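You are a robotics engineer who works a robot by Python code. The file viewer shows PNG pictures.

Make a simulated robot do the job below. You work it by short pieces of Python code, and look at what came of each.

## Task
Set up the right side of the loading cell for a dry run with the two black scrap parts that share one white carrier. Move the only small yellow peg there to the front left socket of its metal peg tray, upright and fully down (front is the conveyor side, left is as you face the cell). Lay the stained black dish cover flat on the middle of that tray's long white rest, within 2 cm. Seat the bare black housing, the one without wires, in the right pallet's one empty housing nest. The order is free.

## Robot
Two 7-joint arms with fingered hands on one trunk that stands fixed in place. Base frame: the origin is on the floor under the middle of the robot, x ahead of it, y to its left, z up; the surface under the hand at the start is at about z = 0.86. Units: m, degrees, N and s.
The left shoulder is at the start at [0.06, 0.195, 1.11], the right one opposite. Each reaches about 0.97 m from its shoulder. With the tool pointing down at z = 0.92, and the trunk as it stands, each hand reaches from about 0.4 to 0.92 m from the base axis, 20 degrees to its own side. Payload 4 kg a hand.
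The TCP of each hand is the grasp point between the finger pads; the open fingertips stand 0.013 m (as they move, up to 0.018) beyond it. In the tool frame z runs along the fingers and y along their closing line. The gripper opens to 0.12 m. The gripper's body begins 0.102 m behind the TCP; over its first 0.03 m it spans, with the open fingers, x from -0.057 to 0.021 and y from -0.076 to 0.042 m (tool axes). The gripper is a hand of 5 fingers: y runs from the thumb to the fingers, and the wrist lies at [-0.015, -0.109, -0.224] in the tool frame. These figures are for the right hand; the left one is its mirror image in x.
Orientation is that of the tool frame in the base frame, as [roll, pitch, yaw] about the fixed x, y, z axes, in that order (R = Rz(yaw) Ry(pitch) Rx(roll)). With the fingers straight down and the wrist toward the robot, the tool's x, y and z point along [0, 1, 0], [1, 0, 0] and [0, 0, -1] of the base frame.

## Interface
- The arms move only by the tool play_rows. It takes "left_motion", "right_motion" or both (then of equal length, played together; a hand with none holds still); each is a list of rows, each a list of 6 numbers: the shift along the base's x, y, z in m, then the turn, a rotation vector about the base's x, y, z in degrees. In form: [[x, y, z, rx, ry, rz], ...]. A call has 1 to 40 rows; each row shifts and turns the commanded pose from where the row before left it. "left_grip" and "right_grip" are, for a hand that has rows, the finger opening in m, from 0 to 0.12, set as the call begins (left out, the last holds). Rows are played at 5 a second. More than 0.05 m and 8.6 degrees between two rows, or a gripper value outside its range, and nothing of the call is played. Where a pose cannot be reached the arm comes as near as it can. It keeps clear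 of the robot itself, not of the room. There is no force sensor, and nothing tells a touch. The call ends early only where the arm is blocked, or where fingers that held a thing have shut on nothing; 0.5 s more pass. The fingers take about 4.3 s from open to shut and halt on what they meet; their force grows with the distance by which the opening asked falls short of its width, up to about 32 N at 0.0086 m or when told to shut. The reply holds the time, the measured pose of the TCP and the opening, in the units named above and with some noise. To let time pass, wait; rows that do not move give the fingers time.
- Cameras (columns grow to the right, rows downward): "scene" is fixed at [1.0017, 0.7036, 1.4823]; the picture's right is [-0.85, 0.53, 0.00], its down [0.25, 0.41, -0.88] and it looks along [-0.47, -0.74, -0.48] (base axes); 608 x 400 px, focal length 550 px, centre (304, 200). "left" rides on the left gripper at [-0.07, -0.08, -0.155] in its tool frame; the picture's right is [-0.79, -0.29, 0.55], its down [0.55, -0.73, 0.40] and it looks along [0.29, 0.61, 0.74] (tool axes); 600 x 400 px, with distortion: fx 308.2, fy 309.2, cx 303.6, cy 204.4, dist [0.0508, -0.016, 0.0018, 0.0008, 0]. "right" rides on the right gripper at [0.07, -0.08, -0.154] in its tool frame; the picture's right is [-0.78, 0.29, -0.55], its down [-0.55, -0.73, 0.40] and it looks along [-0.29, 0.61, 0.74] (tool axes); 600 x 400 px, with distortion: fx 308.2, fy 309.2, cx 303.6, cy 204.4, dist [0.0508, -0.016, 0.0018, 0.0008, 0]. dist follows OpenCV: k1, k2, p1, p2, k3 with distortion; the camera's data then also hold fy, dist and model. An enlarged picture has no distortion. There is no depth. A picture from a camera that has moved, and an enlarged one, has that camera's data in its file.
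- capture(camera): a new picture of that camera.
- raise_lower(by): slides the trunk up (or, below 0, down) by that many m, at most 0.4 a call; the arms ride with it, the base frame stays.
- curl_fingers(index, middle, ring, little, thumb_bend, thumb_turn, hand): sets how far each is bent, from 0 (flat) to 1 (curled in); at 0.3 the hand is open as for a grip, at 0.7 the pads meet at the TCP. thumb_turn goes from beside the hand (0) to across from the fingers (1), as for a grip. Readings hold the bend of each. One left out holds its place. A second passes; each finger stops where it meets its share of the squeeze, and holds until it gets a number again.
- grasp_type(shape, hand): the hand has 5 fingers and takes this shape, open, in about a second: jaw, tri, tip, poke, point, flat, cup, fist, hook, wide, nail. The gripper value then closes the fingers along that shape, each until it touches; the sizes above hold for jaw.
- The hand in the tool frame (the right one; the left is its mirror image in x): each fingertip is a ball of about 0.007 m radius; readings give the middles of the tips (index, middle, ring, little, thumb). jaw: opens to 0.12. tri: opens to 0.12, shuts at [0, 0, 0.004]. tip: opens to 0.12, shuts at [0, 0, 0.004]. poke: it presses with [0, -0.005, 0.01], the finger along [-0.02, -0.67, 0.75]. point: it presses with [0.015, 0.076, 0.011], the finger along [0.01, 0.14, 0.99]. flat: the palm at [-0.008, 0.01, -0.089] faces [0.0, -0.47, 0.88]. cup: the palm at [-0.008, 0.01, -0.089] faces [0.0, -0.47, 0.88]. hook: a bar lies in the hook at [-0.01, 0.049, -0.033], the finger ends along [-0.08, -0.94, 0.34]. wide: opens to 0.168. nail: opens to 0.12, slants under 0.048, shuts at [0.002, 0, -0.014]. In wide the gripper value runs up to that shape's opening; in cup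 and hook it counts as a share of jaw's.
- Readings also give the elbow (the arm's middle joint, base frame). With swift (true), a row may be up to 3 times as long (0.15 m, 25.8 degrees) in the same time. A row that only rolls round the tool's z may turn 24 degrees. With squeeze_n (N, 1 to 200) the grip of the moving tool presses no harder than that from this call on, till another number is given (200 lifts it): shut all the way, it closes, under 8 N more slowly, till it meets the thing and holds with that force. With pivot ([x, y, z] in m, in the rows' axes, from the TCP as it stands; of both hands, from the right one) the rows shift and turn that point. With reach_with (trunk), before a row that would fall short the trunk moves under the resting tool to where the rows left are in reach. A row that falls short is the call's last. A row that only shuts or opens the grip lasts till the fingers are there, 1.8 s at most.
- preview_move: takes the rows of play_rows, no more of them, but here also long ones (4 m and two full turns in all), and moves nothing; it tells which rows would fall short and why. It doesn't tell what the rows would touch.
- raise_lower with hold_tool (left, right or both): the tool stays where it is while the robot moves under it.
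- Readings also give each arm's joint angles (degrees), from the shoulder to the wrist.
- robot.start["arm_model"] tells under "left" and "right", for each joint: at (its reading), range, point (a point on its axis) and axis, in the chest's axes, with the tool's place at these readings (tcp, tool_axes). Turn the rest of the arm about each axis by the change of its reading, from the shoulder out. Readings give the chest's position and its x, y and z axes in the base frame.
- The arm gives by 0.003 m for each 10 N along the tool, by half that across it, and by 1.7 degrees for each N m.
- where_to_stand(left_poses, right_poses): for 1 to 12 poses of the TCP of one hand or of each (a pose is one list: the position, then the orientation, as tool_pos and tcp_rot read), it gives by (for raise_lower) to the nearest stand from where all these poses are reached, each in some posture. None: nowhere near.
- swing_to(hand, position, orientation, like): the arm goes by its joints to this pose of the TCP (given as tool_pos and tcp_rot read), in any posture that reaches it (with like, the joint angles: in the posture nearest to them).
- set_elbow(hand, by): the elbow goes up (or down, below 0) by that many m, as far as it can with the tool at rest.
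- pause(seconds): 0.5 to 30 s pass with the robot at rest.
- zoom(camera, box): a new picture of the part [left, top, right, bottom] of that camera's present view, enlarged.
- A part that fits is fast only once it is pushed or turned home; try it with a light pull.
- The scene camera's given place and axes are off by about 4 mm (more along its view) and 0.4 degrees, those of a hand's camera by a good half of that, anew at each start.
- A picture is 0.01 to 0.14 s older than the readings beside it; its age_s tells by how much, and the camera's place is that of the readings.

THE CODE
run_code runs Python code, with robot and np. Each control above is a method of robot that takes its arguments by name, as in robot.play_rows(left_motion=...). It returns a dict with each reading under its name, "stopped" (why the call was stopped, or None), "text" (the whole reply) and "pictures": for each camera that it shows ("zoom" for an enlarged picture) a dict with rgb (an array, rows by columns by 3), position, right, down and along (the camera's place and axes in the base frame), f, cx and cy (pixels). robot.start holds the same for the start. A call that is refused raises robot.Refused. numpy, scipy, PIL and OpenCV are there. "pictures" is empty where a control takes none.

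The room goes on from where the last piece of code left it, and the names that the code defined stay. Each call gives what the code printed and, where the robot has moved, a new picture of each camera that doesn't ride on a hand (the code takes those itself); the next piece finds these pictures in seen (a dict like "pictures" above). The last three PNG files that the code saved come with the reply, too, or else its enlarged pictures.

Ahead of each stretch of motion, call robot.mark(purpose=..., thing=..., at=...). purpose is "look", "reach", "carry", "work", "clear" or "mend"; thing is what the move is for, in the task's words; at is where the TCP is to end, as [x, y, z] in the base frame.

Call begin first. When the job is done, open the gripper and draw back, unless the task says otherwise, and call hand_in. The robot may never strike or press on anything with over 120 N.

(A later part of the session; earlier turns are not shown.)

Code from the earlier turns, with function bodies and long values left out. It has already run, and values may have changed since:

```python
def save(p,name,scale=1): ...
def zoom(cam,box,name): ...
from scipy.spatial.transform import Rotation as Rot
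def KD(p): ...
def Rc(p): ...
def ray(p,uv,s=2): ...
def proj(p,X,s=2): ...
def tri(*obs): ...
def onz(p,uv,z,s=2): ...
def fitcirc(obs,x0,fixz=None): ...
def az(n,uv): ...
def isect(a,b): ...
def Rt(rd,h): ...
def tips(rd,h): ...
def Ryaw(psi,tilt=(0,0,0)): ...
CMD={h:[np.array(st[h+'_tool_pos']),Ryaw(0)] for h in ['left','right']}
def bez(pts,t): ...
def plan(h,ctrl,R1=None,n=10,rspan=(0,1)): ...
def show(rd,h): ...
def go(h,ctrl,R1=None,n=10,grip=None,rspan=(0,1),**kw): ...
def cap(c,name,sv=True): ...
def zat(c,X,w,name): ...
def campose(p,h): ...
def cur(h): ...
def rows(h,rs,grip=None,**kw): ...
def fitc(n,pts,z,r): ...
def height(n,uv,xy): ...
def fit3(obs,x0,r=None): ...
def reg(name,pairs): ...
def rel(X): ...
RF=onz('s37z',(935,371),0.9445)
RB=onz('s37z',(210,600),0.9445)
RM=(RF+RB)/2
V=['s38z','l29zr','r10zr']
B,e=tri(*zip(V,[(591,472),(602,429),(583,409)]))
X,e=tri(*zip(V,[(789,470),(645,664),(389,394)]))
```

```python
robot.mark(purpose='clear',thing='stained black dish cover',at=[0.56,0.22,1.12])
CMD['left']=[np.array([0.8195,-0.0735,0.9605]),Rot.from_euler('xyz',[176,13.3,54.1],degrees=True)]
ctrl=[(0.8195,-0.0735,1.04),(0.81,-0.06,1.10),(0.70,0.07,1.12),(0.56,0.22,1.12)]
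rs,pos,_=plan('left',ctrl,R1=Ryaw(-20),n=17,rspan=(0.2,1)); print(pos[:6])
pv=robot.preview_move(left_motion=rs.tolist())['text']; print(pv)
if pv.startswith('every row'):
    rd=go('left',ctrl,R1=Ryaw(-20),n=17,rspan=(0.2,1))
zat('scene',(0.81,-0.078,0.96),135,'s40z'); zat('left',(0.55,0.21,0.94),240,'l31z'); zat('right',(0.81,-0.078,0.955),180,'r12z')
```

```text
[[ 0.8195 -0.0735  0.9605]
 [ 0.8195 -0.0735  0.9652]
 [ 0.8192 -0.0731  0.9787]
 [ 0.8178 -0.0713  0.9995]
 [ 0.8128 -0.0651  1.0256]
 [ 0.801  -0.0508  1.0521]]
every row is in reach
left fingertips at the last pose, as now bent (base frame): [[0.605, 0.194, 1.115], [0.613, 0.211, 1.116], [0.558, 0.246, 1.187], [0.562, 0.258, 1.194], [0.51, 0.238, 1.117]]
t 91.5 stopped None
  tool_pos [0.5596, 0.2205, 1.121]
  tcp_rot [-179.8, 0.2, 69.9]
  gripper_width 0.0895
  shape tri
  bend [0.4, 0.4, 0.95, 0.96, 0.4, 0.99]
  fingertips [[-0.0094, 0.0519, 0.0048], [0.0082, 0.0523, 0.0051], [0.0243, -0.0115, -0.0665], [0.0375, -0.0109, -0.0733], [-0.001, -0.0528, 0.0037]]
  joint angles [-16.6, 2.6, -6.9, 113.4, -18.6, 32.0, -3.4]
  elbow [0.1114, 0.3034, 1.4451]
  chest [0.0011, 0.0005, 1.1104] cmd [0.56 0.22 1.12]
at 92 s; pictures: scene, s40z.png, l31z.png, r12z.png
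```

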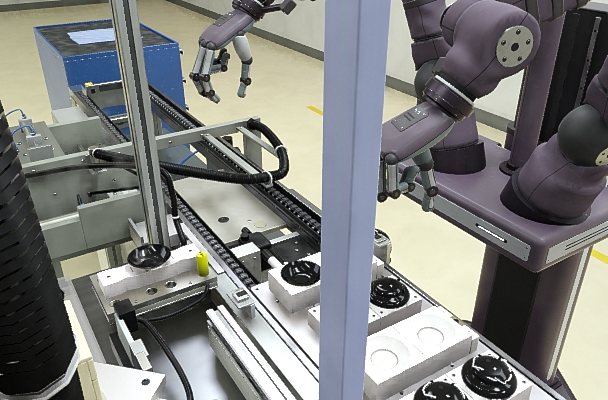

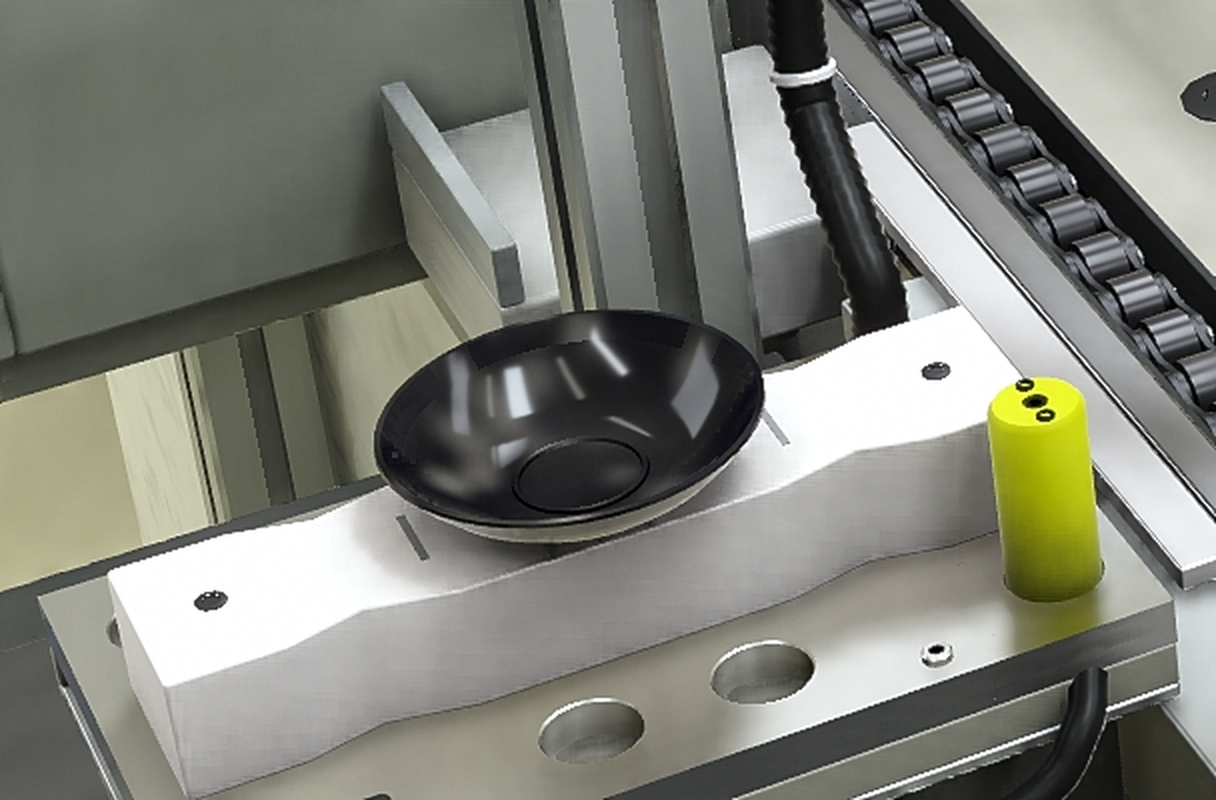

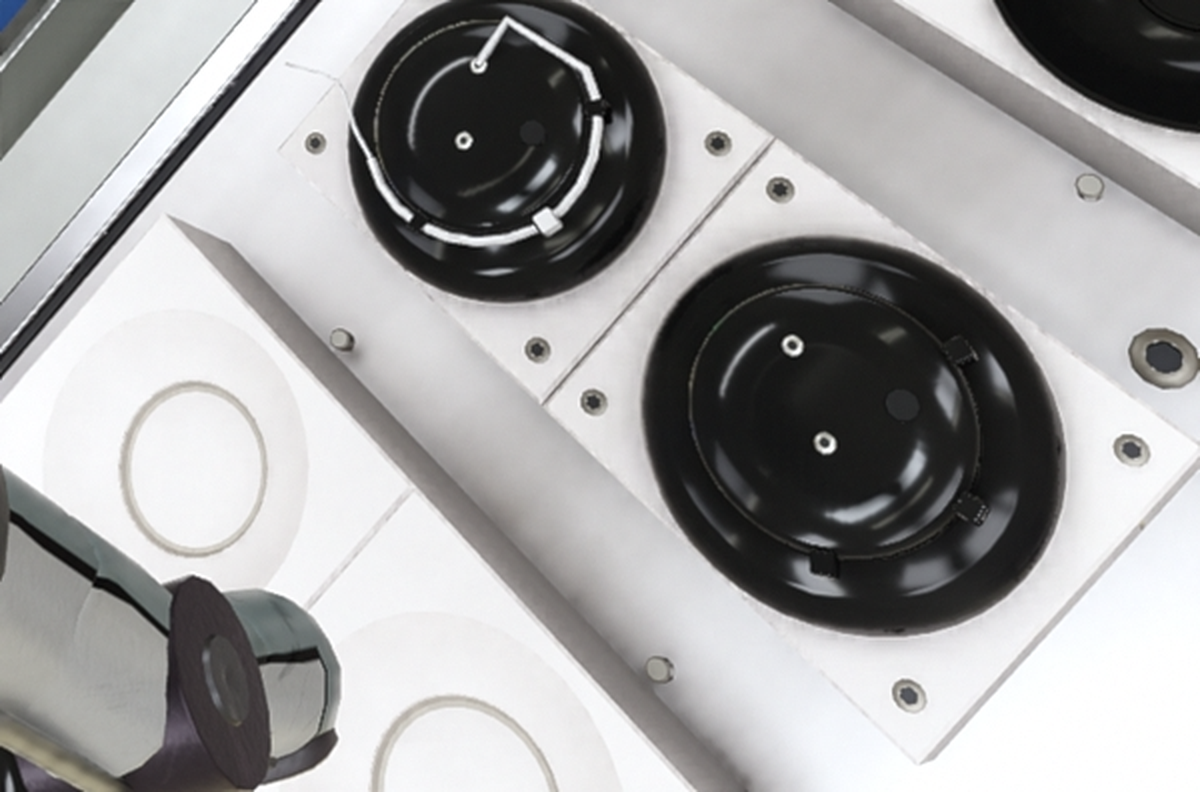

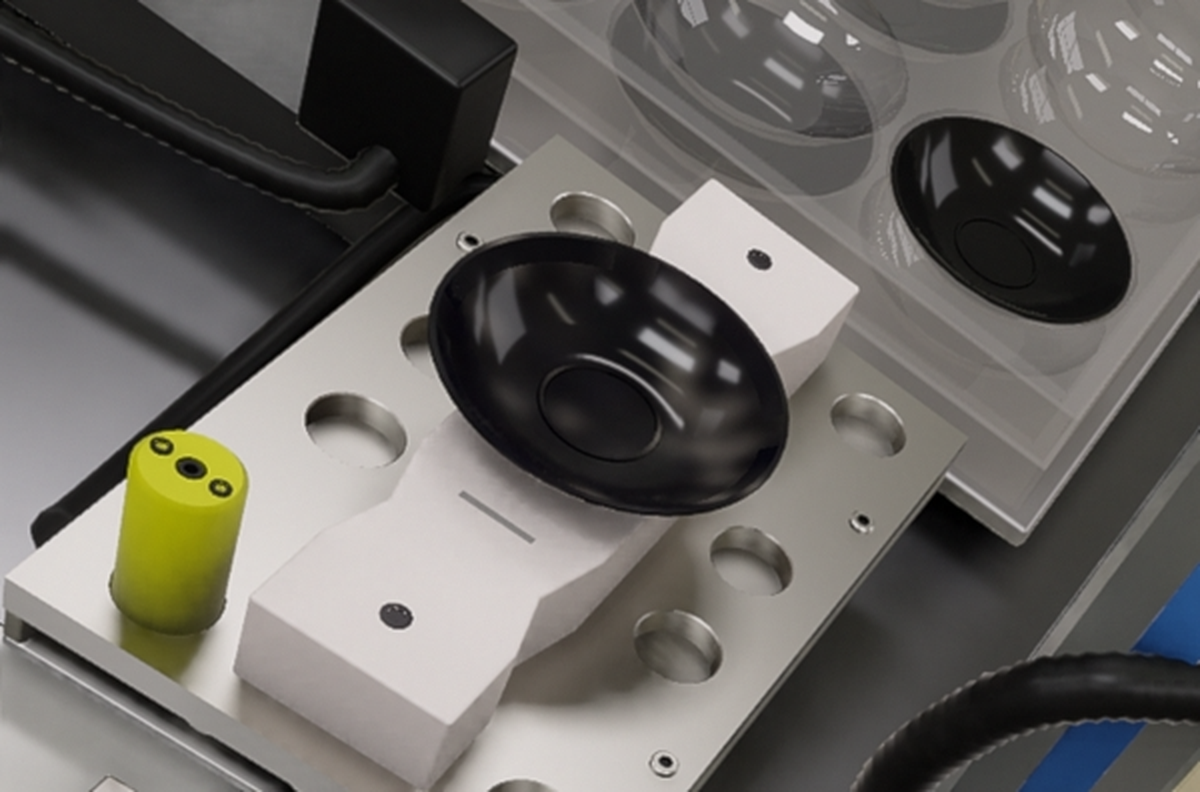

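```python
reg('r12z',[(RF,(396,616)),(RB,(759,259))])
print('dish bottom - rest middle',tri(('s40z',(581,475)),('r12zr',(598,411)))[0]-RM)
x,e=fit3([('s40z',[(375,443),(390,398),(440,356),(520,322),(610,309),(690,319),(745,350),(764,392)]),('r12zr',[(428,320),(448,266),(495,240),(550,232),(630,247),(700,285),(760,345),(789,420),(770,480),(720,510),(660,516),(580,497),(500,450),(450,390)])],(0.815,-0.078,0.96)); print('rim',x[:3]-RM,np.degrees(x[3:5]),e)
zat('scene',(0.515,0.184,0.945),105,'s41z')
a=tri(('s13z',(504,700)),('l31z',(593,401)))[0];b=tri(('s_nest',(564,122)),('l31z',(1131,450)))[0];C=(a+b)/2
for k,u,c,off in [('e1',(81,72),(792,345),(-0.0108,0.0058,0)),('e2',(190,74),(825,443),(0.0032,-0.004,0)),('dot',(155,22),(902,405),(0.0081,0.0098,0))]:
    print(k,tri(('s36z',u),('l31z',c))[0]+off-C)
zat('scene',(0.56,0.30,0.94),210,'s41p')
```

```text
dish bottom - rest middle [0.0007 0.0004 0.0019]
rim [ 0.0007 -0.0004  0.0157] [ 0.5282 -0.6681] 0.00058673510690814
e1 [-0.0002  0.0002  0.0193]
e2 [-0.0004  0.0002  0.0195]
dot [-0.0002 -0.      0.0187]
at 92 s; pictures: s41z.png, s41p.png
```

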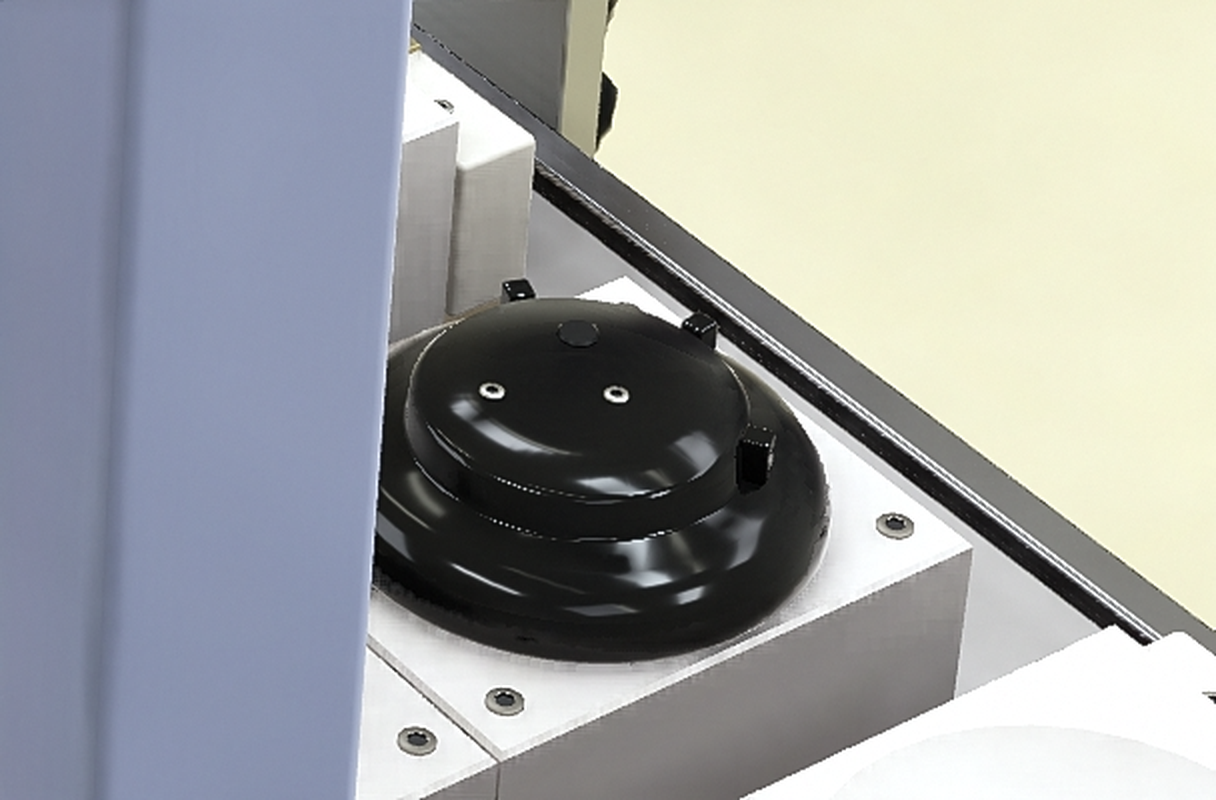

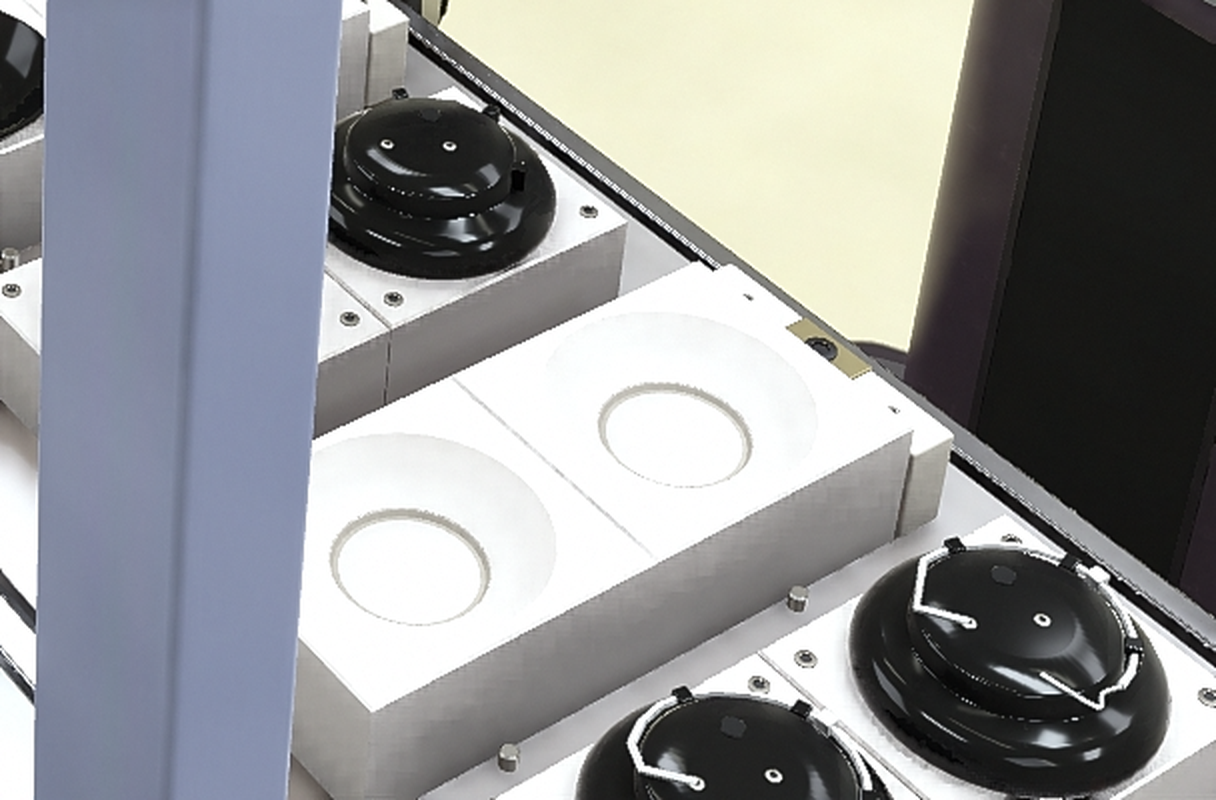

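Request:
hand_in()

```text
Handed in.
```

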